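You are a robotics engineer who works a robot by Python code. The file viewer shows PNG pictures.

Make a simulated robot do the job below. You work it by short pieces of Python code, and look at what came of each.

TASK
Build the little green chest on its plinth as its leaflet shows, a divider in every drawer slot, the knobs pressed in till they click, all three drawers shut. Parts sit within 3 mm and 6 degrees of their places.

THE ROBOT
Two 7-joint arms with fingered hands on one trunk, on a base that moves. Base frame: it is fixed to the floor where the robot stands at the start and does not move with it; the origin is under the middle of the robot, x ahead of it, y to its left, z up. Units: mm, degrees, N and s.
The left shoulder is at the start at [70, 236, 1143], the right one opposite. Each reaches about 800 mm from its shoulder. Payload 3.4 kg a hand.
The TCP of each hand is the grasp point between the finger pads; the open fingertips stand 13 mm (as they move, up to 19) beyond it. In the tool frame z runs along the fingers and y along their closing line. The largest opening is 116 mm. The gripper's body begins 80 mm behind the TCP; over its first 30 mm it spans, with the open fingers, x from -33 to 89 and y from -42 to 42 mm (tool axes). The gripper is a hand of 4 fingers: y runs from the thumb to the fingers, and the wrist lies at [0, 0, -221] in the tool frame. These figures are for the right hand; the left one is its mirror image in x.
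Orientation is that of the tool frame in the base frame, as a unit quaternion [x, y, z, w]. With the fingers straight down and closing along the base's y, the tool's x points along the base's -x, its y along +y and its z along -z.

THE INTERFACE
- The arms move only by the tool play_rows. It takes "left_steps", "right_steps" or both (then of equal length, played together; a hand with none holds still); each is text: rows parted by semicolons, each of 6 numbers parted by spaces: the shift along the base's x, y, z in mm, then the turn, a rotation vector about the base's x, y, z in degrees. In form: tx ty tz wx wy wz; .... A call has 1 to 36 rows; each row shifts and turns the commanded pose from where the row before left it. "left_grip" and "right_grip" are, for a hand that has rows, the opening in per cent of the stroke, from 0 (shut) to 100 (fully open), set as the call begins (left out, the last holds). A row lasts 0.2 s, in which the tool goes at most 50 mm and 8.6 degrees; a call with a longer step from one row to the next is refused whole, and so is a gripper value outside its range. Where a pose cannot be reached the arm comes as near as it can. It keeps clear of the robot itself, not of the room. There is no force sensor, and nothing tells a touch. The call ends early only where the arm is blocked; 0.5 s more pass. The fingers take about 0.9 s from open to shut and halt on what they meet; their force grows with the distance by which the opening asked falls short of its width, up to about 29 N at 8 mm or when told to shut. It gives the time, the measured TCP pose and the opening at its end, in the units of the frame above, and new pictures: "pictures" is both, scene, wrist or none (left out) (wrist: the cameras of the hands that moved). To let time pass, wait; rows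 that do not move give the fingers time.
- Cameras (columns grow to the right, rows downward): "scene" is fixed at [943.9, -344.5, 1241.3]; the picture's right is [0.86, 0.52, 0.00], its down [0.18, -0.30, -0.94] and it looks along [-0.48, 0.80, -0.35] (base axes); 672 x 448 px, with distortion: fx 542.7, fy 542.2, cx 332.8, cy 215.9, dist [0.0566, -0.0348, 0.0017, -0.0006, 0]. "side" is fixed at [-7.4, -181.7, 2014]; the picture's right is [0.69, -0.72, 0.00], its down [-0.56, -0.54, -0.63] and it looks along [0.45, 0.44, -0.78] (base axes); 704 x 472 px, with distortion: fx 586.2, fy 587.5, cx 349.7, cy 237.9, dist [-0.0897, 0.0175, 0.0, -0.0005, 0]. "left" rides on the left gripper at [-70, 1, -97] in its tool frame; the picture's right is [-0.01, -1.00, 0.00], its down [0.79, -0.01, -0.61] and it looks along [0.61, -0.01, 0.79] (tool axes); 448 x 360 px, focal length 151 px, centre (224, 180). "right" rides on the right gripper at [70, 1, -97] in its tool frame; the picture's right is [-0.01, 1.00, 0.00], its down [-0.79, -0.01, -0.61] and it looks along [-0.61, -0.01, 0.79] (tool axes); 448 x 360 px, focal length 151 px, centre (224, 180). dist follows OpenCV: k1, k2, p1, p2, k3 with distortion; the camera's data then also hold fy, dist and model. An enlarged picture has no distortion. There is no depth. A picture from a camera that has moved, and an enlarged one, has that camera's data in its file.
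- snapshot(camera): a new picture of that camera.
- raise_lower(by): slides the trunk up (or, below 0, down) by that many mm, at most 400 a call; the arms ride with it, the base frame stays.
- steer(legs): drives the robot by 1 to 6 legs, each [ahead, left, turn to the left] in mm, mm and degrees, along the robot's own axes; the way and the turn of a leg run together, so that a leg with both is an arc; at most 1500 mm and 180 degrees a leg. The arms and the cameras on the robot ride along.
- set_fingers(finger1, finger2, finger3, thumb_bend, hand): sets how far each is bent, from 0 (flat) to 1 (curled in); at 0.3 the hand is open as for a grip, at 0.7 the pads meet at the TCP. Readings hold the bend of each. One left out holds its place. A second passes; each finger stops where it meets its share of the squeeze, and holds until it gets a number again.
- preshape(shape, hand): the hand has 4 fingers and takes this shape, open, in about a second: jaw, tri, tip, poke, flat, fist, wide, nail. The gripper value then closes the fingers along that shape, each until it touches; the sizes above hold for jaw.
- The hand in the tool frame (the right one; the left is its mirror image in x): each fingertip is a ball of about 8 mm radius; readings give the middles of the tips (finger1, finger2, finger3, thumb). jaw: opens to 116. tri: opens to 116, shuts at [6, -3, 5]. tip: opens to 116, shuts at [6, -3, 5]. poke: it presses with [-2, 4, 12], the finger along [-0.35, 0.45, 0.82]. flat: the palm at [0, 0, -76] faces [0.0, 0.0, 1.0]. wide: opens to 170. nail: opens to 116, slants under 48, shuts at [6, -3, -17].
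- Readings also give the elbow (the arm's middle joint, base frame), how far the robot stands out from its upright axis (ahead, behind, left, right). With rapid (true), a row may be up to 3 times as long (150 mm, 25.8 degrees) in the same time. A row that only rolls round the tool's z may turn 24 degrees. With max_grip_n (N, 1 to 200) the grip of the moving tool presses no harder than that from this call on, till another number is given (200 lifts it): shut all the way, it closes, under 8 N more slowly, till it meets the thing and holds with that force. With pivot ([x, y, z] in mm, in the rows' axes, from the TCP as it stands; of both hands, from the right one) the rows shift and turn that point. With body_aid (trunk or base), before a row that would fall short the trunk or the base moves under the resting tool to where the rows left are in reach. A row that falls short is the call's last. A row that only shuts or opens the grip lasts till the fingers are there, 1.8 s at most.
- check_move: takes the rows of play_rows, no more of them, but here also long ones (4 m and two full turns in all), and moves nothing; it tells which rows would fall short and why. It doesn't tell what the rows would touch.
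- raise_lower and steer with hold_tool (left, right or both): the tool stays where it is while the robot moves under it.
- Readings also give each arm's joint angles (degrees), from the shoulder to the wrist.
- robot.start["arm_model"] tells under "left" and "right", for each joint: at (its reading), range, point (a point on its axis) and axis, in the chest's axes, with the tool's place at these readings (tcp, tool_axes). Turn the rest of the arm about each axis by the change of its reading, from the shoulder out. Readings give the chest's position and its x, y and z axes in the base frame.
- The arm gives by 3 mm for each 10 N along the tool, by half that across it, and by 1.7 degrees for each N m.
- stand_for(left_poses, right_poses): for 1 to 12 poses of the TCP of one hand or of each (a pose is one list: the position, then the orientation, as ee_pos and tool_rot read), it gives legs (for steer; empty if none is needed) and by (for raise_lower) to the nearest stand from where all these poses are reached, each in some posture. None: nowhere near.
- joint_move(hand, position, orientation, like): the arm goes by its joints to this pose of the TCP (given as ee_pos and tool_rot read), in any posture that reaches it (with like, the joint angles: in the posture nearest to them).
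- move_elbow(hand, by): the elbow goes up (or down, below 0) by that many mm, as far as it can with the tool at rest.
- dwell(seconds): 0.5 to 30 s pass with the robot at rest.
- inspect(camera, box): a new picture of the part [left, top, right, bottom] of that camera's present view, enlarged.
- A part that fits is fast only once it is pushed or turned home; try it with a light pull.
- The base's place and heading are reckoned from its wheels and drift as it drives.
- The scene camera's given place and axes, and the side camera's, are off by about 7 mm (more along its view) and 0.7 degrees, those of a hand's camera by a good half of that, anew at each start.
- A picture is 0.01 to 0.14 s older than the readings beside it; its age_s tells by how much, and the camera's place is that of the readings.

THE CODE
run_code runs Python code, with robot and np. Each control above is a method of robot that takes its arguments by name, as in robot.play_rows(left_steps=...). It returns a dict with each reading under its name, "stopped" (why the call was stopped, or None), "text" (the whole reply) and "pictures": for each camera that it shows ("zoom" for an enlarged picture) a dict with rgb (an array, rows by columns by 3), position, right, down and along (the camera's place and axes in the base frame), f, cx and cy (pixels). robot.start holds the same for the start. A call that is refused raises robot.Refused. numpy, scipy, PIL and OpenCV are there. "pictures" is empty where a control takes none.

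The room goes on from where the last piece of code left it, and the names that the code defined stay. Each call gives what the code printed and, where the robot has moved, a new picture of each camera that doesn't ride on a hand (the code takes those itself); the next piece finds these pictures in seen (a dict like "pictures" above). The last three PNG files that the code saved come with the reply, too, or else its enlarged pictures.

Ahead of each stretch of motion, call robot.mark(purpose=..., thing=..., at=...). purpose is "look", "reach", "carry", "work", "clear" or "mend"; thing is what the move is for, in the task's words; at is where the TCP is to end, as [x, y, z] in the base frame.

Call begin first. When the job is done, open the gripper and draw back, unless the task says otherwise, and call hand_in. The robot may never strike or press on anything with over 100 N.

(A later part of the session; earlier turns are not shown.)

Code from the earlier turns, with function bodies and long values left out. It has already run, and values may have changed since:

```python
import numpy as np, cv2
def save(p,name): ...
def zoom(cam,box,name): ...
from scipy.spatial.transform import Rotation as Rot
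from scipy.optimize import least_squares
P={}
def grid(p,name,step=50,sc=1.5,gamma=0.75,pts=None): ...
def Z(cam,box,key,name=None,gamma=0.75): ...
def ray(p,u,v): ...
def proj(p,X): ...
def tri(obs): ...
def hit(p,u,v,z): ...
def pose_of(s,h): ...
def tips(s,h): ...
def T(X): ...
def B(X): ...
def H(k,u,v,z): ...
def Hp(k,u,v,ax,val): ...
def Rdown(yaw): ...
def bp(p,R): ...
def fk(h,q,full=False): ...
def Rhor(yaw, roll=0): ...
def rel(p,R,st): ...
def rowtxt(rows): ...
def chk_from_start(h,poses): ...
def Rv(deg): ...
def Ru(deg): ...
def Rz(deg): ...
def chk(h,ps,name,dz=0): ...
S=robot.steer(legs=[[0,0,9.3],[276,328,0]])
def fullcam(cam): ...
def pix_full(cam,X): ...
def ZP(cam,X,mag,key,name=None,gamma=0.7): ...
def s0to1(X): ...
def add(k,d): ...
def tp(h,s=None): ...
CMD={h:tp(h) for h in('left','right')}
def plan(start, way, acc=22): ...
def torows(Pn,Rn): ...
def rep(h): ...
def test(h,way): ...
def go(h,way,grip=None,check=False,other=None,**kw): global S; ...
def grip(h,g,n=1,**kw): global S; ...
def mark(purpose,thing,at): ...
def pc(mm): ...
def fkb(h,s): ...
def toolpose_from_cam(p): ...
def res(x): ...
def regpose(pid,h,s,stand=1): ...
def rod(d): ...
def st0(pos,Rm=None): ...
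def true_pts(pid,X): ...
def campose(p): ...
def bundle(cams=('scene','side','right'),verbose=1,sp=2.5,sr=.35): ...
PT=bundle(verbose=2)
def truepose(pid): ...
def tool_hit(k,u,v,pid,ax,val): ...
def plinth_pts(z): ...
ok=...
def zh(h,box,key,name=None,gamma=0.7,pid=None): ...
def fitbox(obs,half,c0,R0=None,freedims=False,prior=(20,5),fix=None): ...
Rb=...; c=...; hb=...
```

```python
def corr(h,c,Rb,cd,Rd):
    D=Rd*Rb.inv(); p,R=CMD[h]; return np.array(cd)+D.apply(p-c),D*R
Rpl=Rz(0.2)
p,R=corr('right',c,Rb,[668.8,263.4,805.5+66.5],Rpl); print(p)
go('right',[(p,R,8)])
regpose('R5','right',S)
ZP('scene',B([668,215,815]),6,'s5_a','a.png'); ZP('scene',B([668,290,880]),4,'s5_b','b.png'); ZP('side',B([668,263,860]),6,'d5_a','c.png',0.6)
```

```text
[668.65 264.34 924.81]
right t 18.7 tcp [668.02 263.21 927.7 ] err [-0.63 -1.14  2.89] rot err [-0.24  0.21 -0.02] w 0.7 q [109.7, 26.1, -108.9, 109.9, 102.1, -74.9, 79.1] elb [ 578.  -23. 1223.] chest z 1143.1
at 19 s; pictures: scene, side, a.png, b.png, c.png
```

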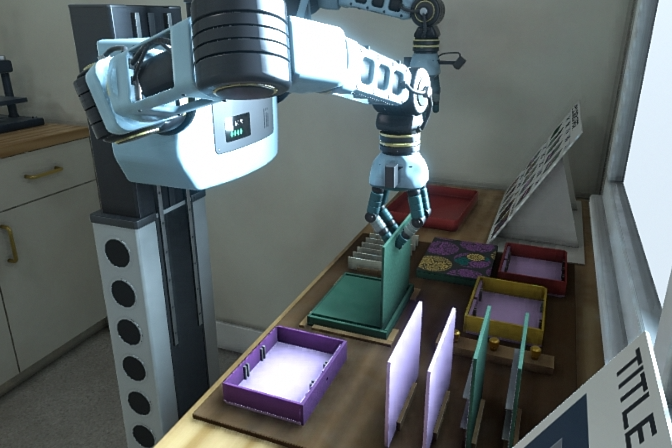

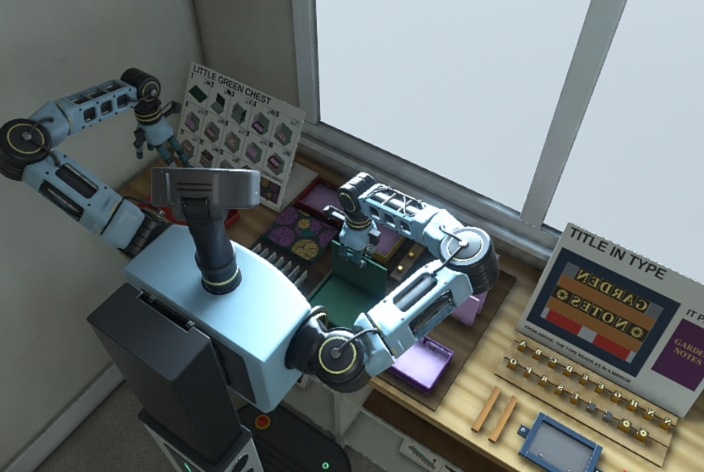

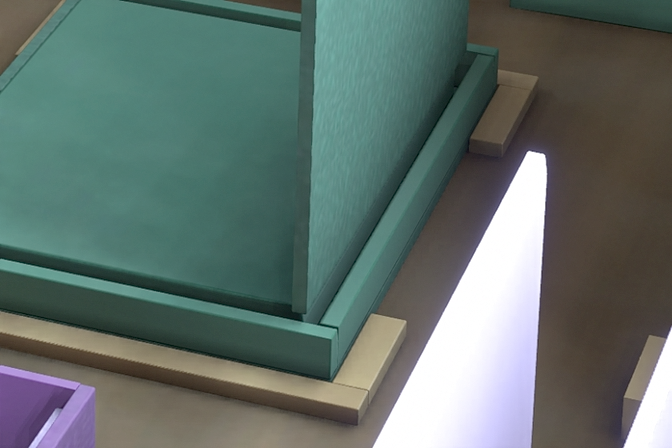

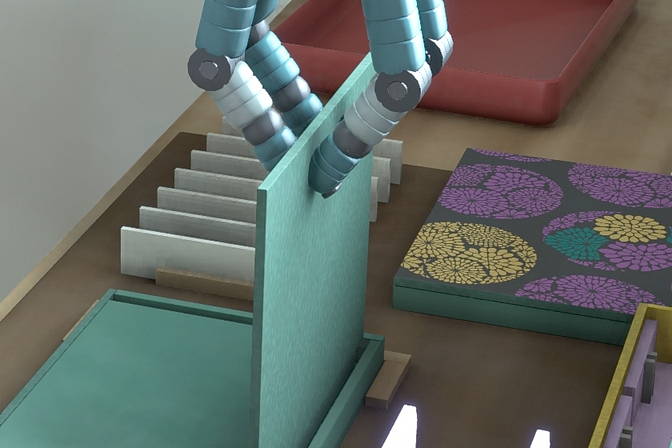

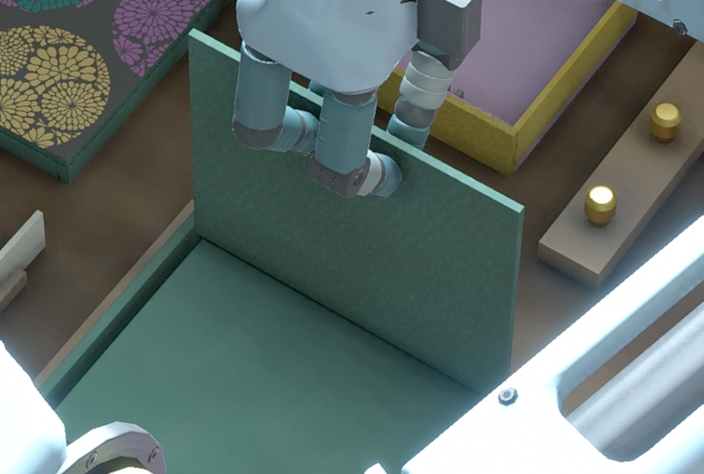

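```python
c,Rb,hb=fitbox([('s5_a',292,311,(-1,-1,-1)),('s5_a',307,314,(1,-1,-1)),('s5_b',256,190,(-1,-1,1)),('s5_b',267,192,(1,-1,1)),('s5_b',363,336,(1,1,-1)),('s5_a',467,49,(1,1,-1)),
('d5_a',189,35,(-1,1,1)),('d5_a',194,29,(1,1,1)),('d5_a',520,213,(-1,-1,1)),('d5_a',524,206,(1,-1,1)),('d5_a',195,232,(-1,1,-1))],(1.95,77.9,66.45),np.array([668,264,872.]))
for sg in((0,-1,-1),(0,1,-1),(0,-1,1),(0,1,1)): print(c+Rb.apply(np.array(sg)*hb))
ZP('scene',B([668,186,805]),14,'s5_c','a.png'); ZP('scene',B([668,340,805]),14,'s5_d','b.png',0.5)
```

```text
centre [667.3  263.05 871.88] rot [-0.15  0.12 -0.01] dims [  3.9 155.8 132.9] res [[0, 0], [0, 0], [1, -1], [0, -1], [1, 1], [0, 0], [-1, 0], [0, 0], [0, 1], [1, 1], [-1, 0]]
[667.14 184.98 805.64]
[667.16 340.78 805.23]
[667.43 185.33 938.54]
[667.45 341.13 938.13]
at 19 s; pictures: a.png, b.png
```

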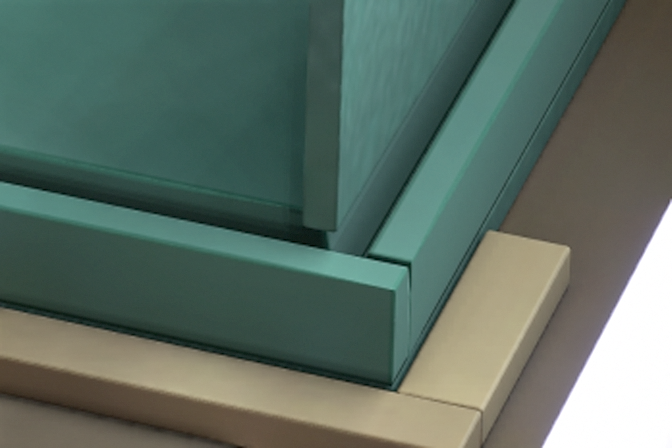

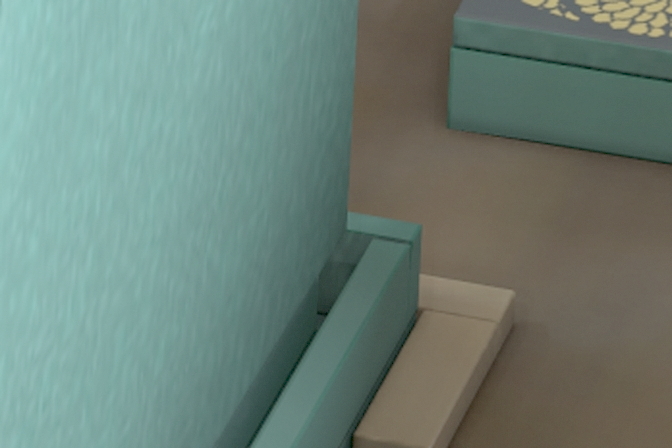

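```python
p,R=CMD['right']; R=Rz(0.15)*R
go('right',[(p+[1.9,0.5,-0.5],R,4,0.5),(p+[1.9,0.5,-9],R,4)])
ZP('scene',B([668,215,815]),6,'s6_a','a.png'); ZP('scene',B([668,290,880]),4,'s6_b','b.png')
```

```text
right t 19.6 tcp [670.56 264.51 918.7 ] err [ 0.01 -0.33  2.89] rot err [-0.08  0.19 -0.16] w 0.7 q [108.6, 25.8, -109.5, 109.5, 100.9, -74.1, 79.1] elb [ 580.  -22. 1218.] chest z 1143.1
at 20 s; pictures: scene, side, a.png, b.png
```

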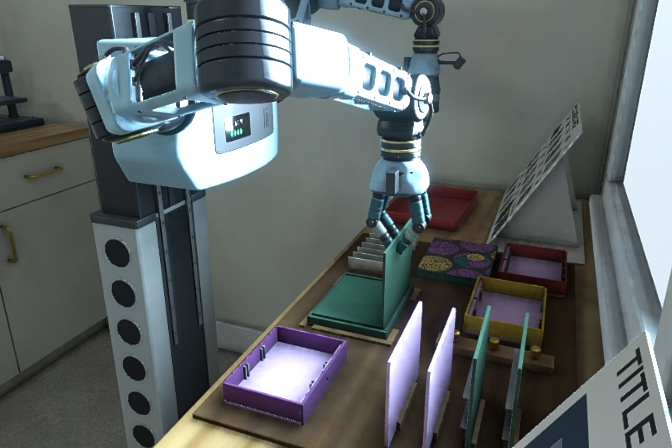

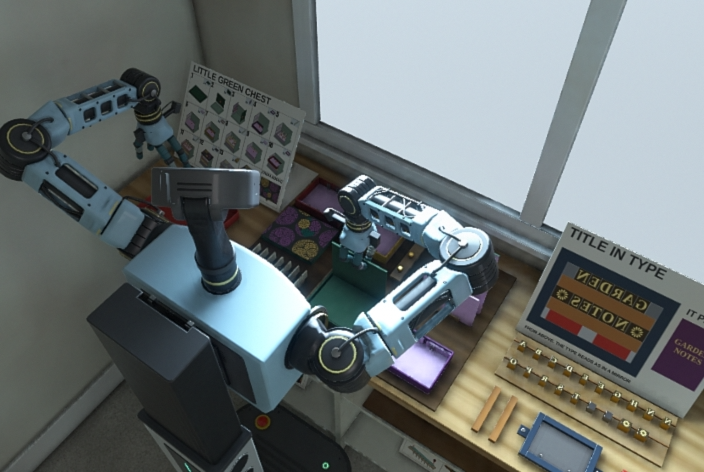

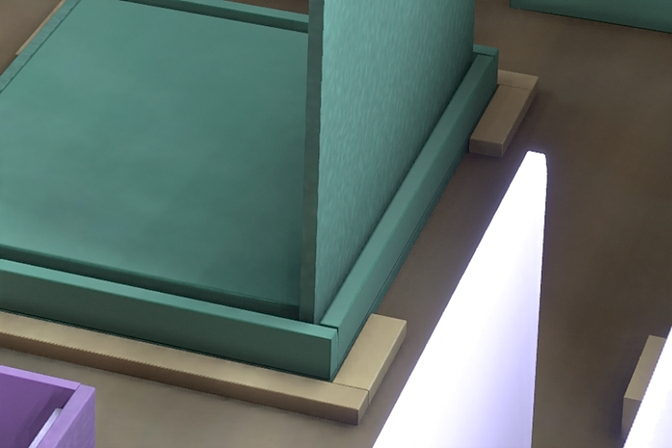

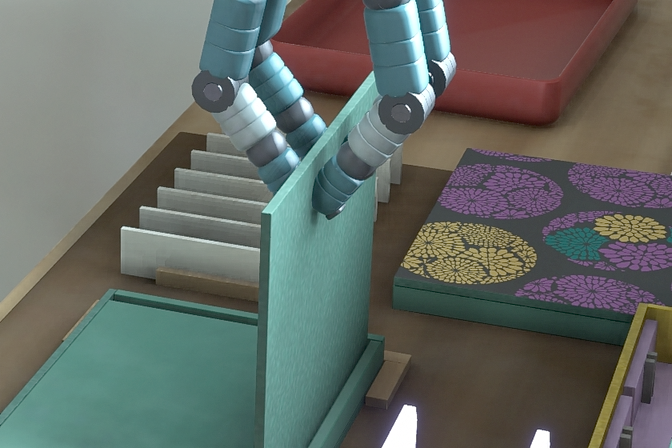

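```python
print(Hp('s6_b',261,211,1,185.5),Hp('s6_b',272,213,1,185.5))
mark('work','back panel',[670.5,264.8,906])
p,R=CMD['right']
go('right',[(p+[0,0,-10.5],R,4)]); print(S['right_fingertips'])
ZP('scene',B([668,230,925]),7,'s7_a','a.png'); ZP('side',B([668,263,860]),6,'d7_a','b.png',0.6)
print(proj('s7_a',B([667,185.5,929.5])),proj('s7_a',B([667,185.5,924])))
```

```text
[667.24 185.5  930.28] [671.36 185.5  930.18]
right t 20.5 tcp [668.72 263.8  912.8 ] err [-1.83 -1.04  7.49] rot err [ 0.24  0.01 -0.09] w 0.8 q [107.9, 25.6, -109.9, 109.4, 100.1, -73.5, 79.3] elb [ 581.  -20. 1212.] chest z 1143.8 
[[18.9, 6.3, 4.1], [-18.7, 6.6, 4.6], [-18.5, -6.4, 4.0], [18.9, -6.2, 3.1]]
[272.59 281.21] [271.91 305.61]
at 20 s; pictures: scene, side, a.png, b.png
```

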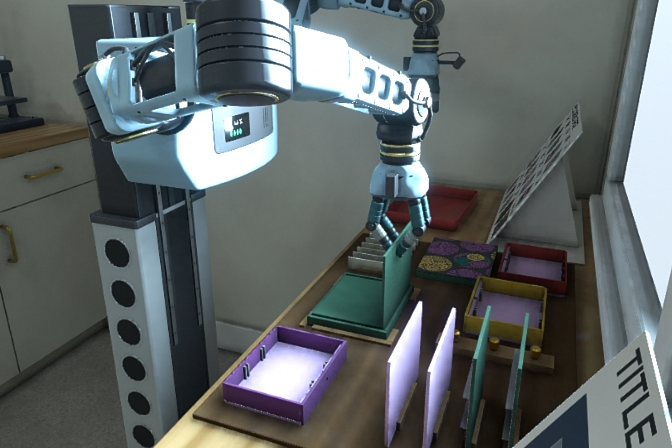

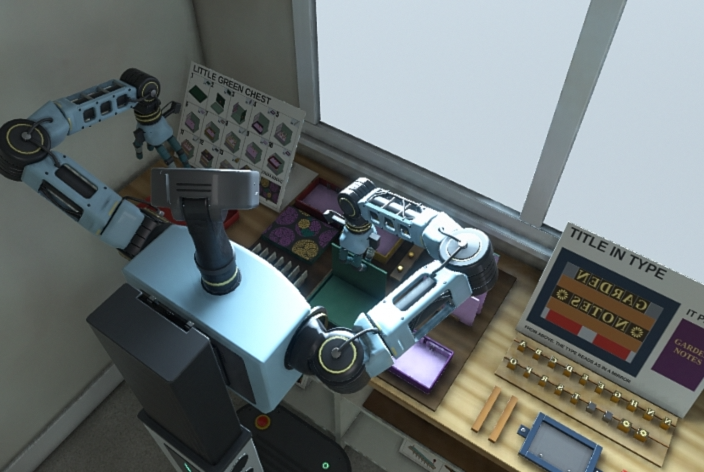

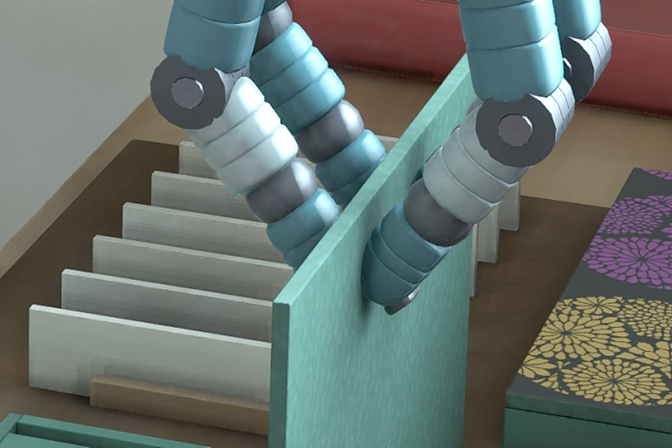

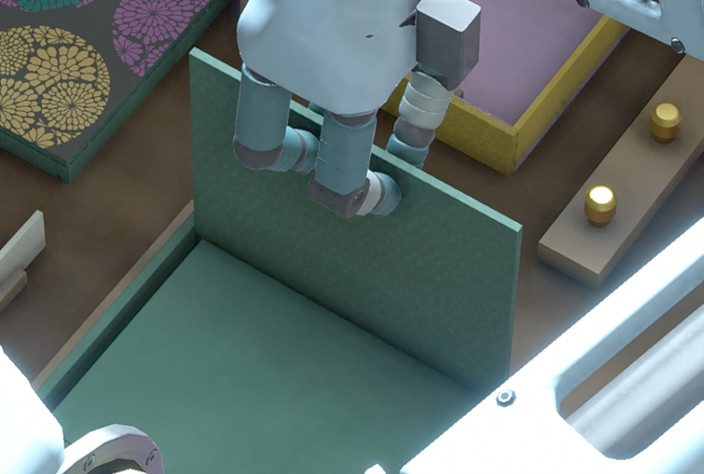

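```python
p,R=CMD['right']
go('right',[(p+[0,0,7.5],R,4)])
ZP('scene',B([668,230,925]),7,'s8_a','a.png'); ZP('scene',B([668,215,815]),6,'s8_b','b.png')
```

```text
right t 21.2 tcp [670.  264.2 913.7] err [-0.54 -0.64  0.89] rot err [-0.07  0.2  -0.25] w 0.8 q [108.0, 25.7, -109.6, 109.4, 100.3, -73.9, 79.2] elb [ 581.  -21. 1213.] chest z 1142.5
at 21 s; pictures: scene, side, a.png, b.png
```

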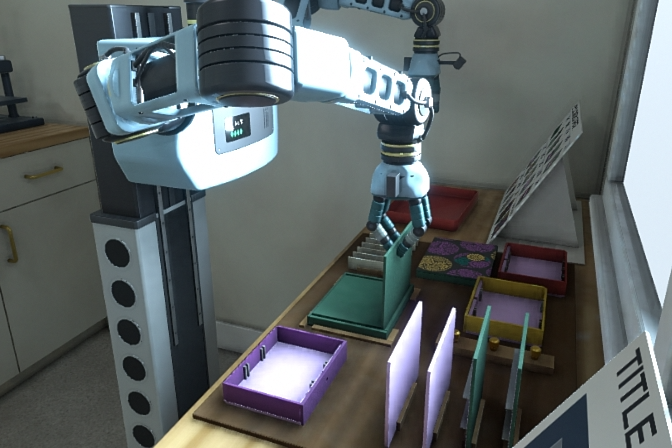

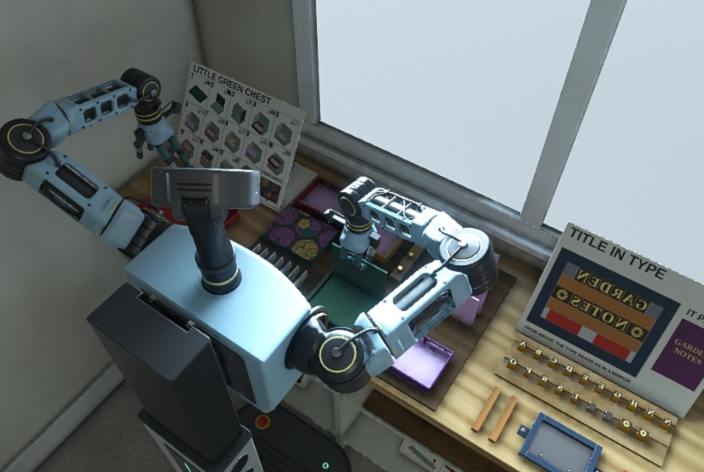

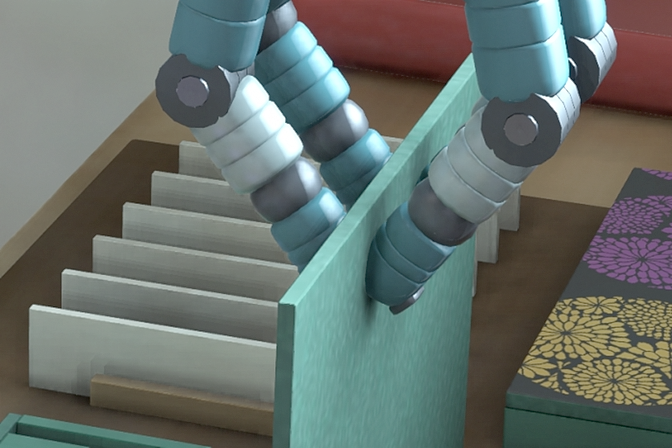

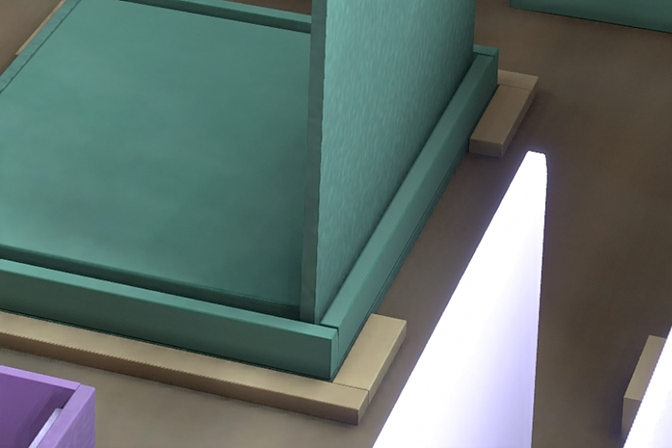

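```python
mark('clear','back panel',[670,265,950])
p,R=CMD['right']
grip('right',pc(15))
mark('reach','left side panel',[869,49,909])
ok=go('right',[(p+[0,0,42],R,30,15),([860,58,958],Rdown(-90),48,25),([867.3,51.4,935],Rdown(-90),25,8),([867.3,51.4,909],Rdown(-90),15)],check=True)
regpose('R9','right',S)
ZP('scene',B([869,49,915]),6,'s9_a','a.png'); zh('right',[168,60,280,240],'r9_a','b.png',pid='R9'); ZP('scene',B([668,263,865]),3.5,'s9_b','c.png')
```

```text
right t 22.3 tcp [669.89 264.12 913.8 ] err [-0.66 -0.73  0.99] rot err [-0.16  0.12 -0.25] w 14.7 q [108.0, 25.7, -109.7, 109.4, 100.3, -73.9, 79.3] elb [ 584.  -19. 1216.] chest z 1142.7 
tips [[17.7, 16.0, 5.1], [-19.5, 15.3, 5.4], [-19.2, -14.7, 5.3], [19.1, -14.3, 4.9]] bend [0.65, 0.65, 0.65, 0.65]
right t 25.3 tcp [865.59  50.18 911.9 ] err [-1.71 -1.22  2.9 ] rot err [-0.06  0.25 -0.06] w 14.2 q [99.2, 32.1, -110.1, 58.4, 104.8, -81.4, 24.2] elb [ 579.  -49. 1174.] chest z 1144.0
at 25 s; pictures: scene, side, a.png, b.png, c.png
```

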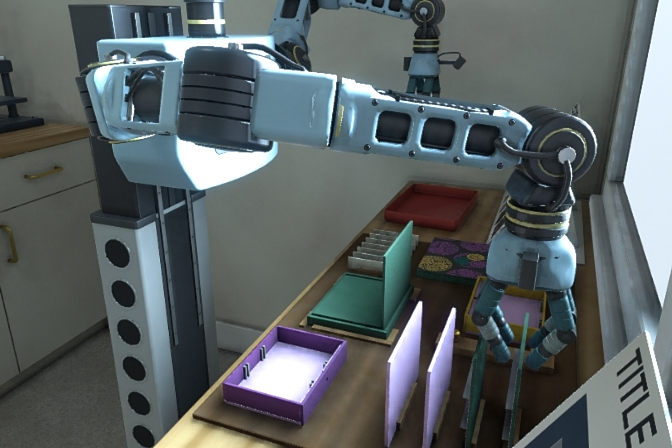

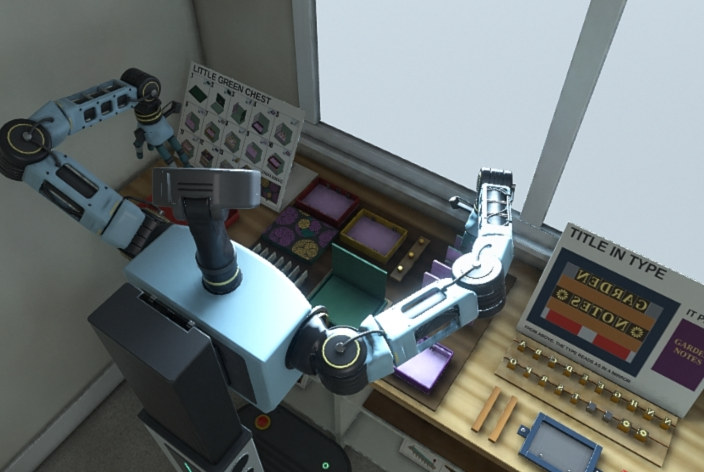

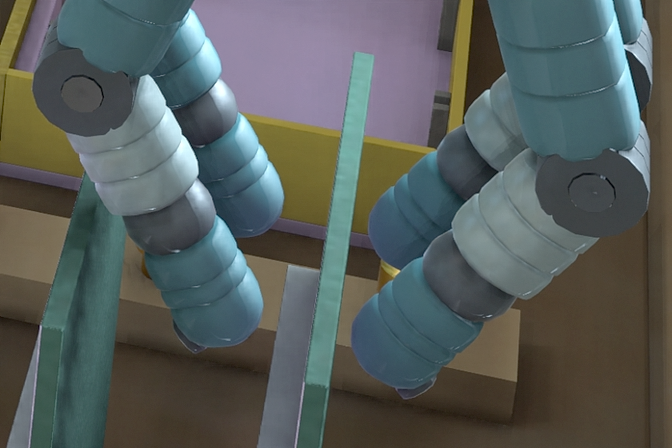

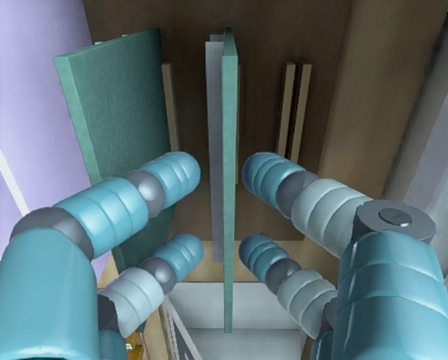

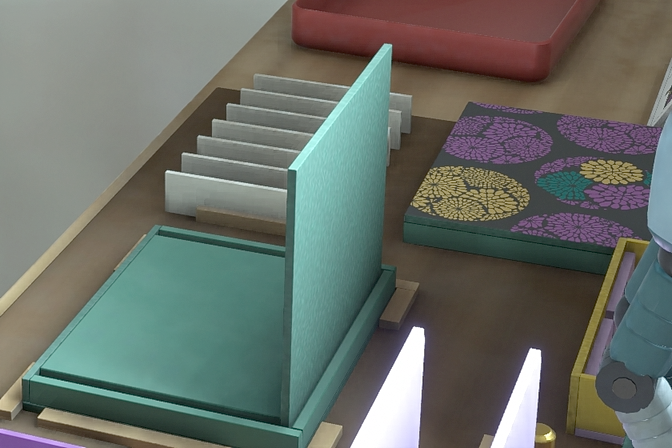

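```python
p,R=CMD['right']
go('right',[(p+[3.2,0,0],R,6)]); grip('right',0)
regpose('R10','right',S)
zh('right',[168,60,280,240],'r10_a','a.png',pid='R10'); ZP('side',B([668,263,870]),6,'d10_a','b.png',0.6); ZP('scene',B([668,260,925]),7,'s10_a','c.png')
```

```text
right t 25.8 tcp [869.63  49.51 911.3 ] err [-0.87 -1.89  2.3 ] rot err [-0.06  0.25 -0.06] w 14.2 q [98.8, 31.3, -109.9, 56.8, 104.9, -81.5, 23.5] elb [ 582.  -45. 1172.] chest z 1144.0 
right t 27.0 tcp [869.46  51.57 910.8 ] err [-1.04  0.17  1.8 ] rot err [-0.06  0.25 -0.06] w 0.1 q [98.7, 31.3, -109.9, 56.7, 104.8, -81.4, 23.5] elb [ 582.  -44. 1171.] chest z 1143.9 
tips [[18.7, 7.9, 3.8], [-19.5, 8.6, 5.2], [-18.6, -6.1, 4.4], [19.0, -5.8, 4.0]] bend [0.7, 0.7, 0.71, 0.71]
at 27 s; pictures: scene, side, a.png, b.png, c.png
```

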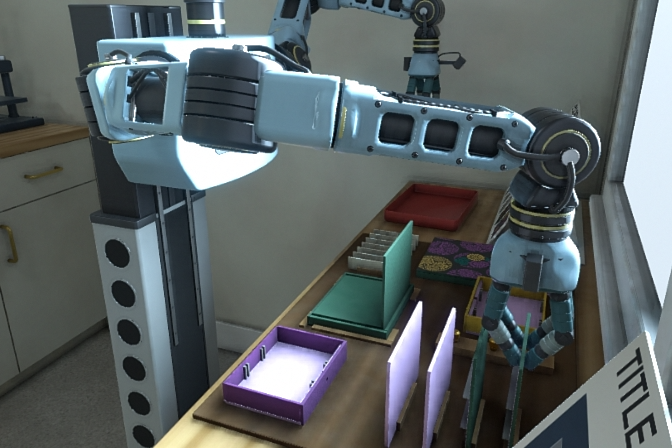

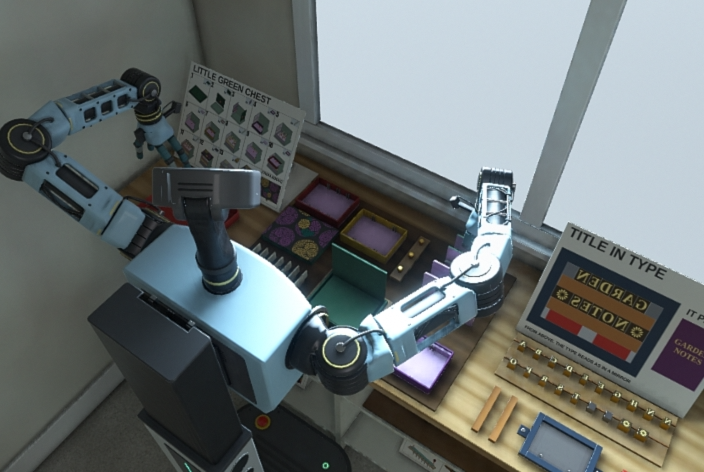

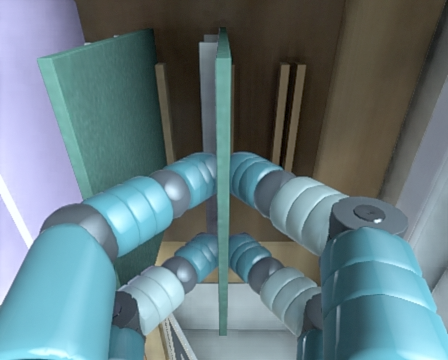

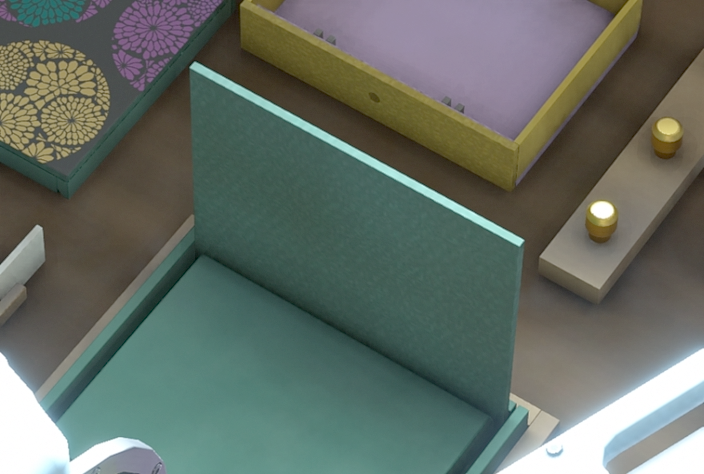

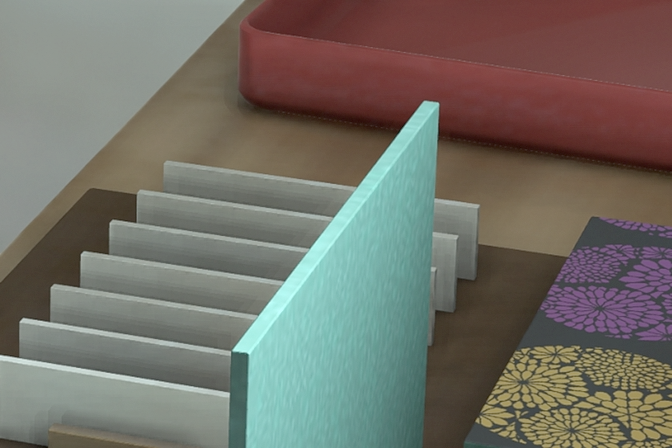

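```python
cb,Rbk,_=fitbox([('s10_a',231,352,(-1,-1,1)),('s10_a',248,354,(1,-1,1)),('s10_a',424,101,(-1,1,1)),('s10_a',439,103,(1,1,1)),('d10_a',190,68,(-1,1,1)),('d10_a',195,62,(1,1,1)),('d10_a',519,248,(-1,-1,1)),('d10_a',524,241,(1,-1,1))],(1.95,77.9,66.45),np.array([669,263.4,858.3]),prior=(3,.3))
print([cb+Rbk.apply([0,s*77.9,66.45]) for s in(-1,1)])
mark('carry','left side panel',[609,339,915])
p,R=CMD['right']
ok=go('right',[(p+[0,0,20],R,15,5),(p+[0,0,160],R,45,18),([640,310,1075],Rdown(-5),48,20),([602,340,1040],Rdown(0),45,25),([602,340.5,936],Rdown(0),35)],check=True)
if ok:
    regpose('R11','right',S)
    ZP('scene',B([608,339,875]),4.2,'s11_a','a.png',0.6); ZP('side',B([608,339,870]),6,'d11_a','b.png',0.6); zh('right',[168,0,280,150],'r11_a','c.png',pid='R11')
```

```text
centre [668.79 263.93 858.01] rot [ 0.03 -0.01  0.02] dims [  3.9 155.8 132.9] res [[-1, 0], [0, 1], [0, 0], [0, 0], [-1, 0], [0, 0], [0, -1], [0, 0]]
[array([668.81, 186.  , 924.43]), array([668.75, 341.8 , 924.5 ])]
right t 31.6 tcp [598.85 343.94 938.1 ] err [-3.15  3.44  2.1 ] rot err [-0.18  0.59  0.1 ] w 0.4 q [107.2, 12.8, -101.2, 110.1, 104.2, -77.7, 4.3] elb [ 596.   40. 1215.] chest z 1142.8
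at 32 s; pictures: scene, side, a.png, b.png, c.png
```

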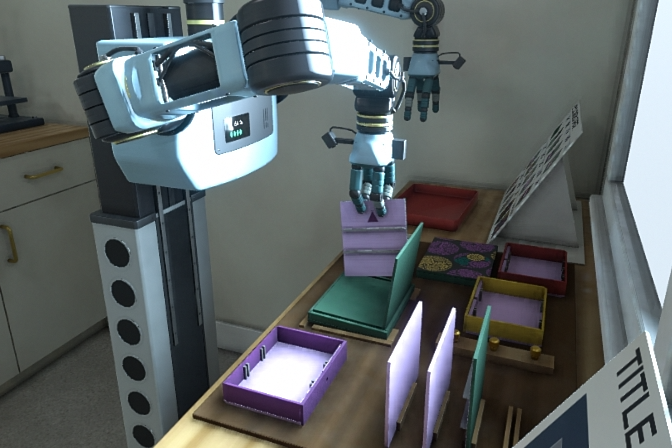

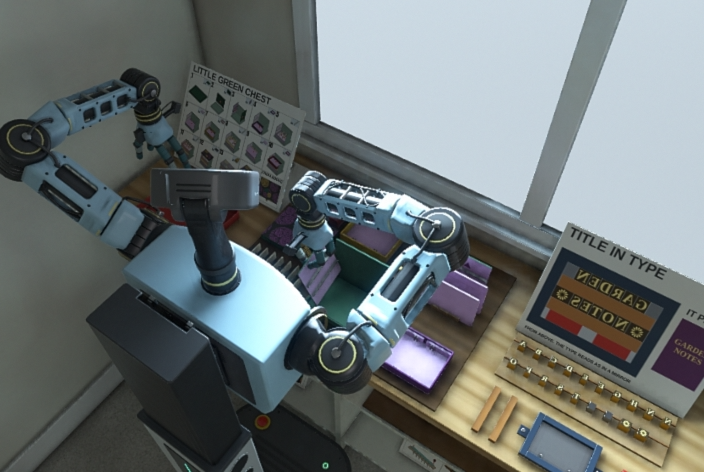

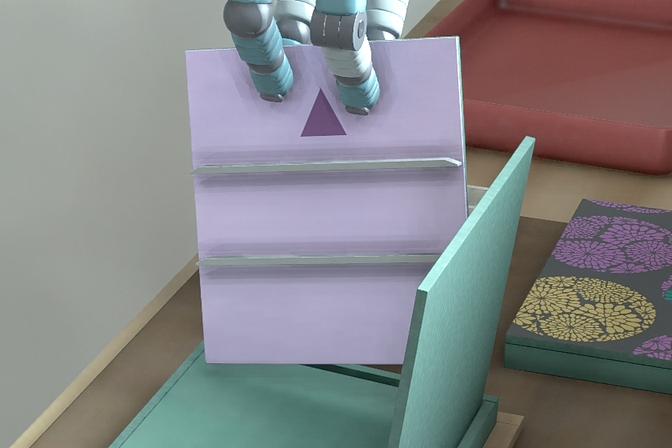

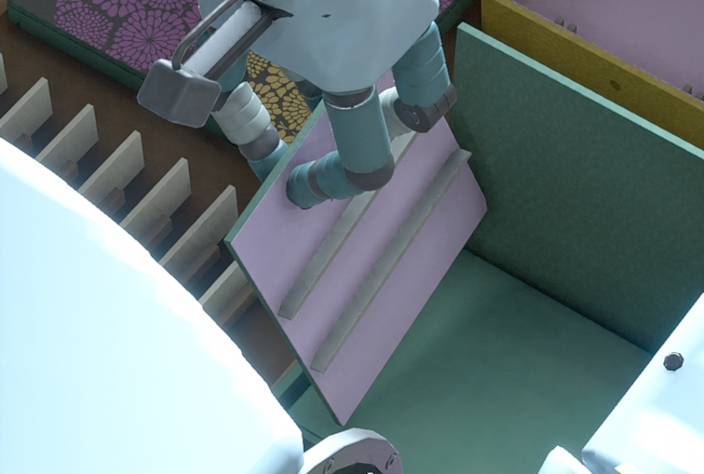

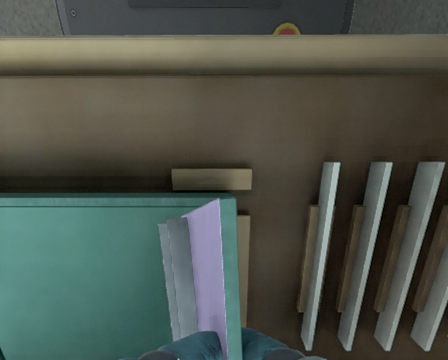

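```python
cb2,Rb2,_=fitbox([('s11_a',416,290,(-1,-1,1)),('s11_a',429,292,(1,-1,1)),('s11_a',524,137,(-1,1,1)),('s11_a',535,139,(1,1,1)),('d11_a',458,28,(-1,1,1)),('d11_a',463,22,(1,1,1))],(1.95,77.9,66.45),np.array([669,263.4,858.3]),prior=(3,3))
print([cb2+Rb2.apply([0,s*77.9,t*66.45]) for s in(-1,1) for t in (-1,1)])
# side: local x=u (width), y=v (thickness), z
cs,Rs_,hs=fitbox([('s11_a',186,52,(-1,-1,1)),('s11_a',457,38,(1,-1,1)),('s11_a',205,363,(-1,-1,-1)),('d11_a',230,241,(-1,-1,1)),('d11_a',342,426,(-1,-1,-1)),('d11_a',487,208,(1,-1,-1))],(57.7,2,66.45),np.array([605,339,880.]),prior=(30,20))
print([cs+Rs_.apply([s*57.7,0,t*66.45]) for s in(-1,1) for t in (-1,1)])
ZP('scene',B([640,240,815]),5,'s11_b','a.png'); ZP('scene',B([668,186,805]),14,'s11_c','b.png'); print(S['right_fingertips'])
```

```text
centre [679.53 263.35 857.87] rot [-0.01  6.55  0.18] dims [  3.9 155.8 132.9] res [[1, 0], [-1, 0], [1, -1], [0, 0], [0, 0], [0, 1]]
[array([672.2 , 185.43, 791.86]), array([687.35, 185.48, 923.89]), array([671.71, 341.23, 791.86]), array([686.86, 341.28, 923.89])]
centre [606.33 333.43 885.91] rot [-13.87  -8.81   2.76] dims [115.4   4.  132.9] res [[1, -2], [0, 0], [1, 0], [0, 1], [0, 1], [0, 0]]
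[array([559.83, 314.  , 813.76]), array([538.91, 345.24, 941.24]), array([673.74, 321.62, 830.59]), array([652.83, 352.86, 958.06])]
[[19.2, 5.9, 4.3], [-19.2, 7.0, 4.2], [-18.5, -2.9, 1.3], [18.3, -3.4, 2.1]]
at 32 s; pictures: a.png, b.png
```

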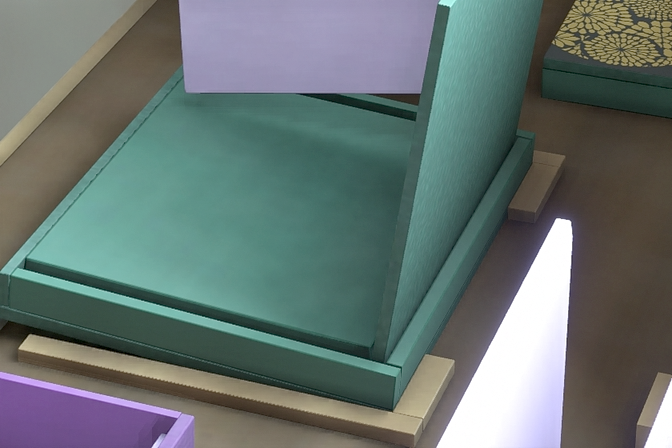

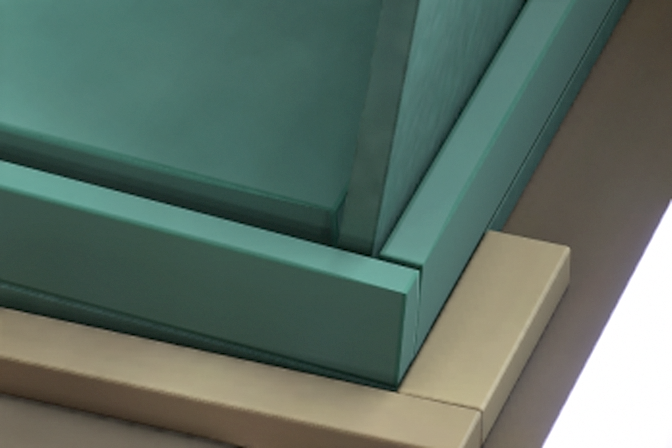

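```python
mark('mend','plinth, tipped by the side panel',[586,340,944])
p,R=CMD['right']
go('right',[(p+[-16,0,8],R,2.5)])
regpose('R12','right',S); print(S['right_fingertips'])
ZP('scene',B([608,339,875]),4.2,'s12_a','a.png',0.6); ZP('side',B([608,339,870]),6,'d12_a','b.png',0.6); Z('scene',[295,262,430,352],'s12_pl','c.png')
```

```text
right t 33.8 tcp [585.38 341.49 945.4 ] err [-0.62  0.99  1.4 ] rot err [-0.1   0.12  0.1 ] w 0.0 q [108.3, 13.1, -100.0, 113.0, 104.5, -78.0, 7.1] elb [ 592.   36. 1224.] chest z 1143.5 
[[19.2, 5.9, 4.3], [-19.2, 7.0, 4.2], [-19.6, -2.4, 2.7], [18.9, -3.0, 1.8]]
at 34 s; pictures: scene, side, a.png, b.png, c.png
```

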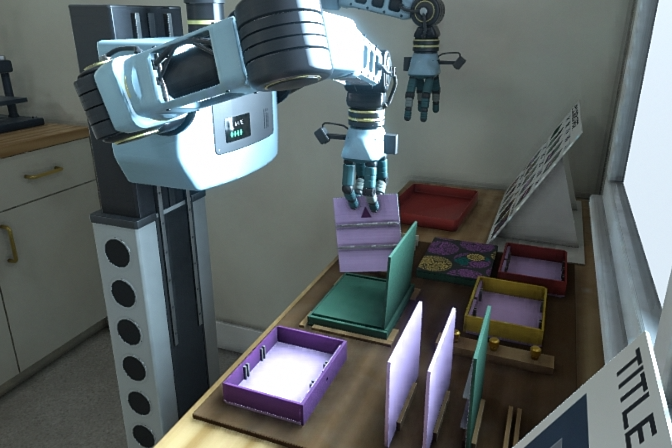

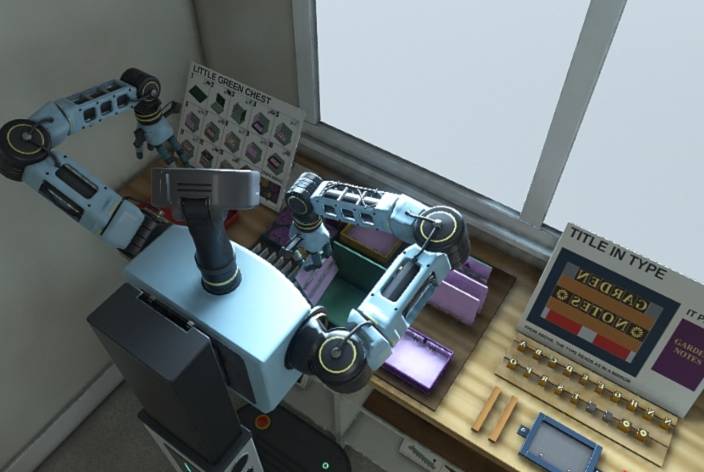

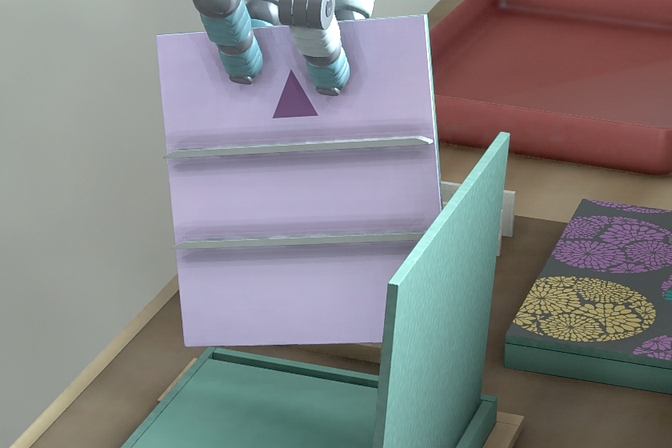

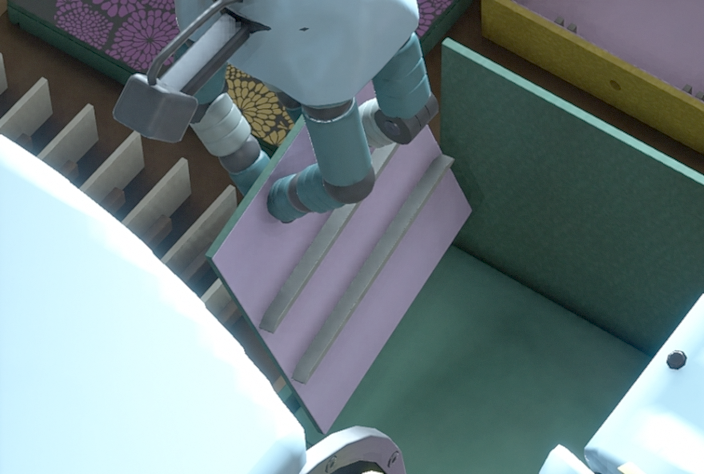

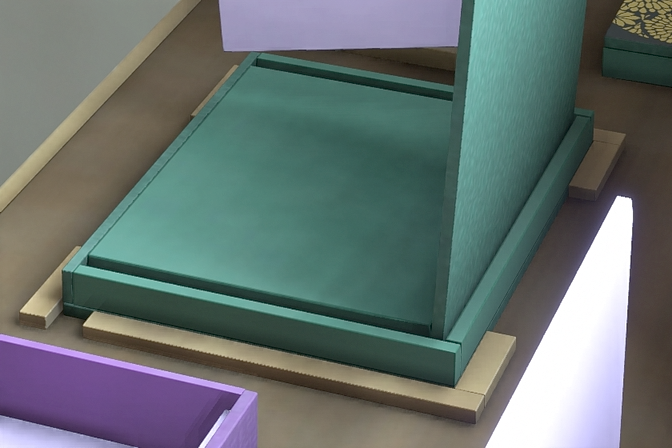

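```python
def shift(k1,k2,u,v,w=14,s=12):
    a=cv2.cvtColor(P[k1]['rgb'],cv2.COLOR_RGB2GRAY).astype(np.float32); b=cv2.cvtColor(P[k2]['rgb'],cv2.COLOR_RGB2GRAY).astype(np.float32)
    def g(x): x=cv2.GaussianBlur(np.log(x+10),(0,0),1); return np.hypot(cv2.Sobel(x,cv2.CV_32F,1,0),cv2.Sobel(x,cv2.CV_32F,0,1))
    a=g(a);b=g(b);u=int(u);v=int(v)
    t=a[v-w:v+w+1,u-w:u+w+1]; m=cv2.matchTemplate(b[v-w-s:v+w+s+1,u-w-s:u+w+s+1],t,cv2.TM_CCOEFF_NORMED)
    j,i=np.unravel_index(m.argmax(),m.shape); 
    f=lambda l,c,r:0.5*(l-r)/(l-2*c+r)
    return np.array([i-s+f(m[j,i-1],m[j,i],m[j,i+1]),j-s+f(m[j-1,i],m[j,i],m[j+1,i])]),m.max()
for u,v in((255,60),(80,265),(455,345),(585,120)):
    d,q=shift('s_pl','s12_pl',u,v,10,6); print(d,q,H('s_pl',u+d[0],v+d[1],803.65)-H('s_pl',u,v,803.65))
cbk,Rbk,_=fitbox([('s12_a',387,283,(-1,-1,1)),('s12_a',399,285,(1,-1,1)),('s12_a',499,131,(-1,1,1)),('s12_a',510,133,(1,1,1)),('d12_a',442,43,(-1,1,1)),('d12_a',447,37,(1,1,1))],(1.95,77.9,66.45),np.array([669.3,263.9,858]),prior=(1,.5))
print([cbk+Rbk.apply([0,s*77.9,66.45]) for s in(-1,1)])
cs,Rs_,hs=fitbox([('s12_a',156,35,(-1,-1,1)),('s12_a',424,15,(1,-1,1)),('s12_a',185,346,(-1,-1,-1)),('d12_a',211,258,(-1,-1,1)),('d12_a',324,434,(-1,-1,-1)),('d12_a',471,209,(1,-1,-1))],(57.7,2,66.45),np.array([595,335,890.]),prior=(30,20))
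print([cs+Rs_.apply([s*57.7,0,t*66.45]) for s in(-1,1) for t in (-1,1)])
```

```text
[1.51 0.4 ] 0.7958896 [ 0.64 -0.1   0.  ]
[1.64 0.41] 0.95217174 [ 0.59 -0.04  0.  ]
[1.25 0.21] 0.9224786 [0.38 0.03 0.  ]
[1.5  0.07] 0.62294114 [ 0.51  0.14 -0.  ]
centre [676.13 263.98 858.15] rot [0.08 0.36 0.11] dims [  3.9 155.8 132.9] res [[0, 0], [-1, 0], [1, 0], [0, -1], [0, 1], [0, 0]]
[array([676.7 , 186.  , 924.49]), array([676.4, 341.8, 924.7])]
centre [594.75 333.24 893.27] rot [-12.55 -10.36   2.53] dims [115.4   4.  132.9] res [[0, 0], [0, -1], [1, 0], [0, 0], [0, 0], [0, 1]]
[array([550.21, 315.5 , 819.47]), array([525.87, 343.68, 947.05]), array([663.62, 322.81, 839.5 ]), array([639.28, 350.98, 967.07])]
at 34 s; pictures: none, as the robot has not moved
```

```python
mark('carry','left side panel',[609,339,915])
p,R=corr('right',cs,Rs_,[607.0,339.35,810+66.45],Rpl); print(p)
ok=go('right',[(p,R,10)],check=True)
regpose('R13','right',S); print(S['right_fingertips'])
ZP('scene',B([608,339,875]),4.2,'s13_a','a.png',0.6); ZP('side',B([608,339,870]),6,'d13_a','b.png',0.6); zh('right',[168,0,280,150],'r13_a','c.png',pid='R13')
```

```text
[607.68 335.48 928.29]
right t 36.3 tcp [606.72 335.06 929.3 ] err [-0.96 -0.42  1.01] rot err [-0.15 -0.08  0.01] w 0.0 q [98.9, 24.3, -98.5, 110.5, 107.5, -71.0, -4.7] elb [ 592.  -11. 1178.] chest z 1143.5 
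[[18.9, 4.7, 4.3], [-19.1, 5.9, 4.9], [-18.6, -4.2, 2.6], [19.0, -4.6, 2.7]]
at 36 s; pictures: scene, side, a.png, b.png, c.png
```

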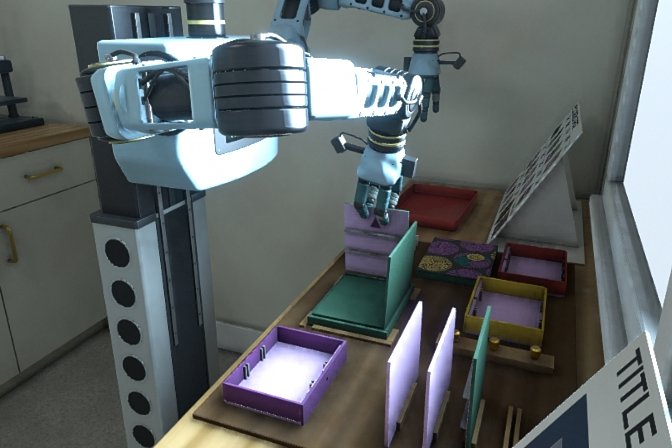

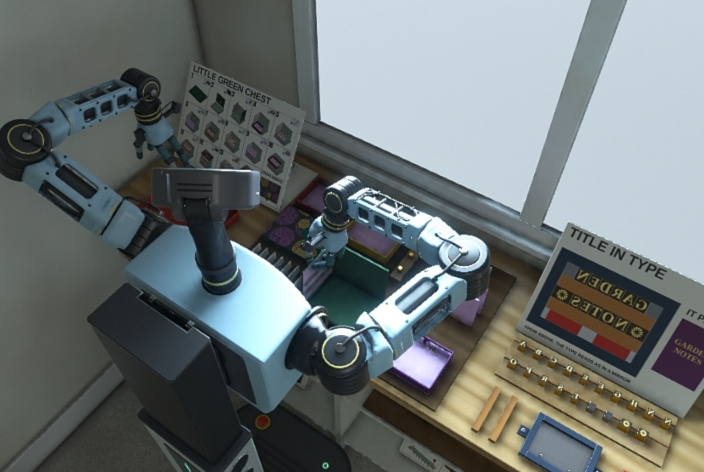

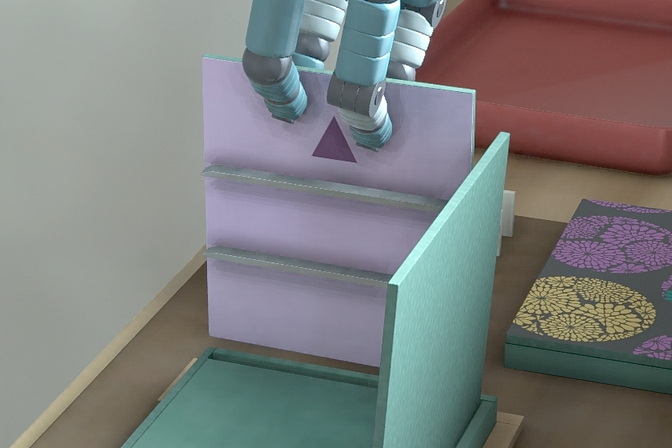

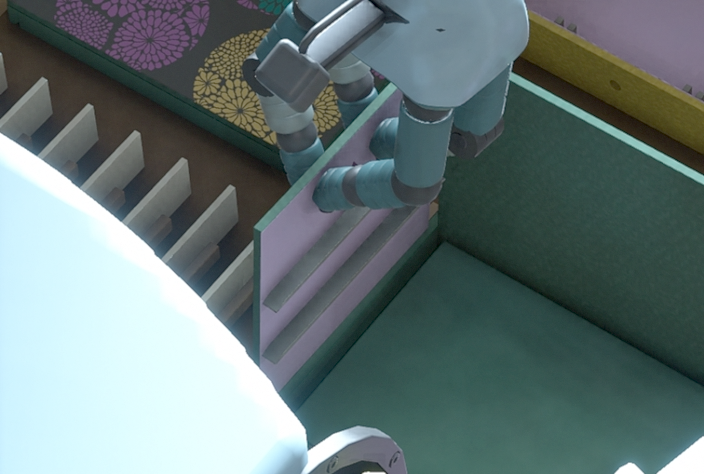

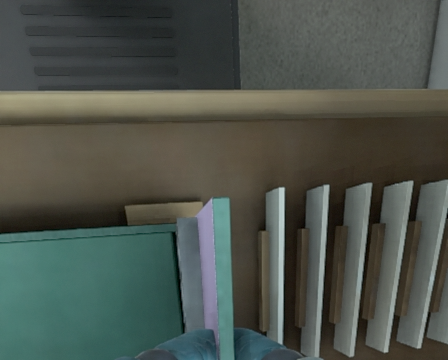

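```python
def fitbox(obs,half,c0,R0=None,freedims=False,prior=(20,5),quiet=False):
    R0=R0 or Rot.identity(); half=np.array(half,float); c0=np.array(c0,float)
    def pts(x,sg):
        hh=half+x[6:9]; return B(c0+x[:3]+(Rot.from_rotvec(np.radians(x[3:6]))*R0).apply(np.array(sg,float)*hh))
    def res(x):
        r=[x[:3]/np.array(prior[0]),x[3:6]/np.array(prior[1]),x[6:9]/(np.array([1.,1,1]) if freedims else .01)]
        for k,u,v,sg in obs:
            if None in sg:
                a=proj(k,pts(x,[-1 if s is None else s for s in sg])); b=proj(k,pts(x,[1 if s is None else s for s in sg])); d=(b-a)/np.linalg.norm(b-a)
                r.append(np.array([(d[0]*(v-a[1])-d[1]*(u-a[0]))/1.5,0]))
            else: r.append((proj(k,pts(x,sg))-[u,v])/1.5)
        return np.concatenate(r)
    s=least_squares(res,np.zeros(9),loss='soft_l1'); x=s.x
    print('centre',c0+x[:3],'rot',x[3:6],'dims',2*(half+x[6:9]),'res',(res(x)[9:]*1.5).reshape(-1,2).round(0).astype(int).tolist())
    return c0+x[:3],Rot.from_rotvec(np.radians(x[3:6]))*R0,half+x[6:9]
cs,Rs_,hs=fitbox([('s13_a',202,58,(-1,-1,1)),('s13_a',471,92,(1,-1,1)),('s13_a',209,336,(-1,-1,-1)),('s13_a',380,367,(None,-1,-1)),('d13_a',261,231,(-1,-1,1)),('d13_a',254,227,(-1,1,1)),('d13_a',396,88,(1,-1,1)),('d13_a',276,393,(None,-1,-1)),('d13_a',429,223,(1,-1,-1))],(57.7,2,66.45),np.array([607,340,877.]),prior=(30,20))
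print([cs+Rs_.apply([s*57.7,0,t*66.45]) for s in(-1,1) for t in (-1,1)])
```

```text
centre [606.59 342.07 876.22] rot [ 4.18 -0.13 -0.78] dims [115.4   4.  132.9] res [[0, -1], [1, 0], [2, 0], [1, 0], [0, 2], [-2, 1], [45, -48], [-1, 0], [-1, 3]]
[array([549.07, 347.7 , 809.84]), array([548.71, 338.02, 942.39]), array([664.46, 346.12, 810.05]), array([664.1 , 336.44, 942.6 ])]
at 36 s; pictures: none, as the robot has not moved
```

```python
p,R=corr('right',cs,Rs_,[609.5,339.35,806.5+66.45],Rpl); print(p)
ok=go('right',[(p,R,6)])
regpose('R14','right',S); print(S['right_fingertips'])
ZP('scene',B([608,339,875]),4.2,'s14_a','a.png',0.6); ZP('side',B([608,339,870]),6,'d14_a','b.png',0.6); ZP('scene',B([570,339,808]),12,'s14_b','c.png',0.6)
```

```text
[610.79 336.59 925.36]
right t 37.7 tcp [610.24 336.1  926.3 ] err [-0.55 -0.49  0.94] rot err [ 0.08 -0.01  0.07] w 0.0 q [100.2, 20.6, -100.1, 107.2, 108.7, -73.6, -5.3] elb [ 597.    2. 1186.] chest z 1143.9 
[[20.2, 4.9, 2.6], [-19.1, 5.9, 4.9], [-18.7, -4.5, 4.0], [19.2, -4.3, 2.9]]
at 38 s; pictures: scene, side, a.png, b.png, c.png
```

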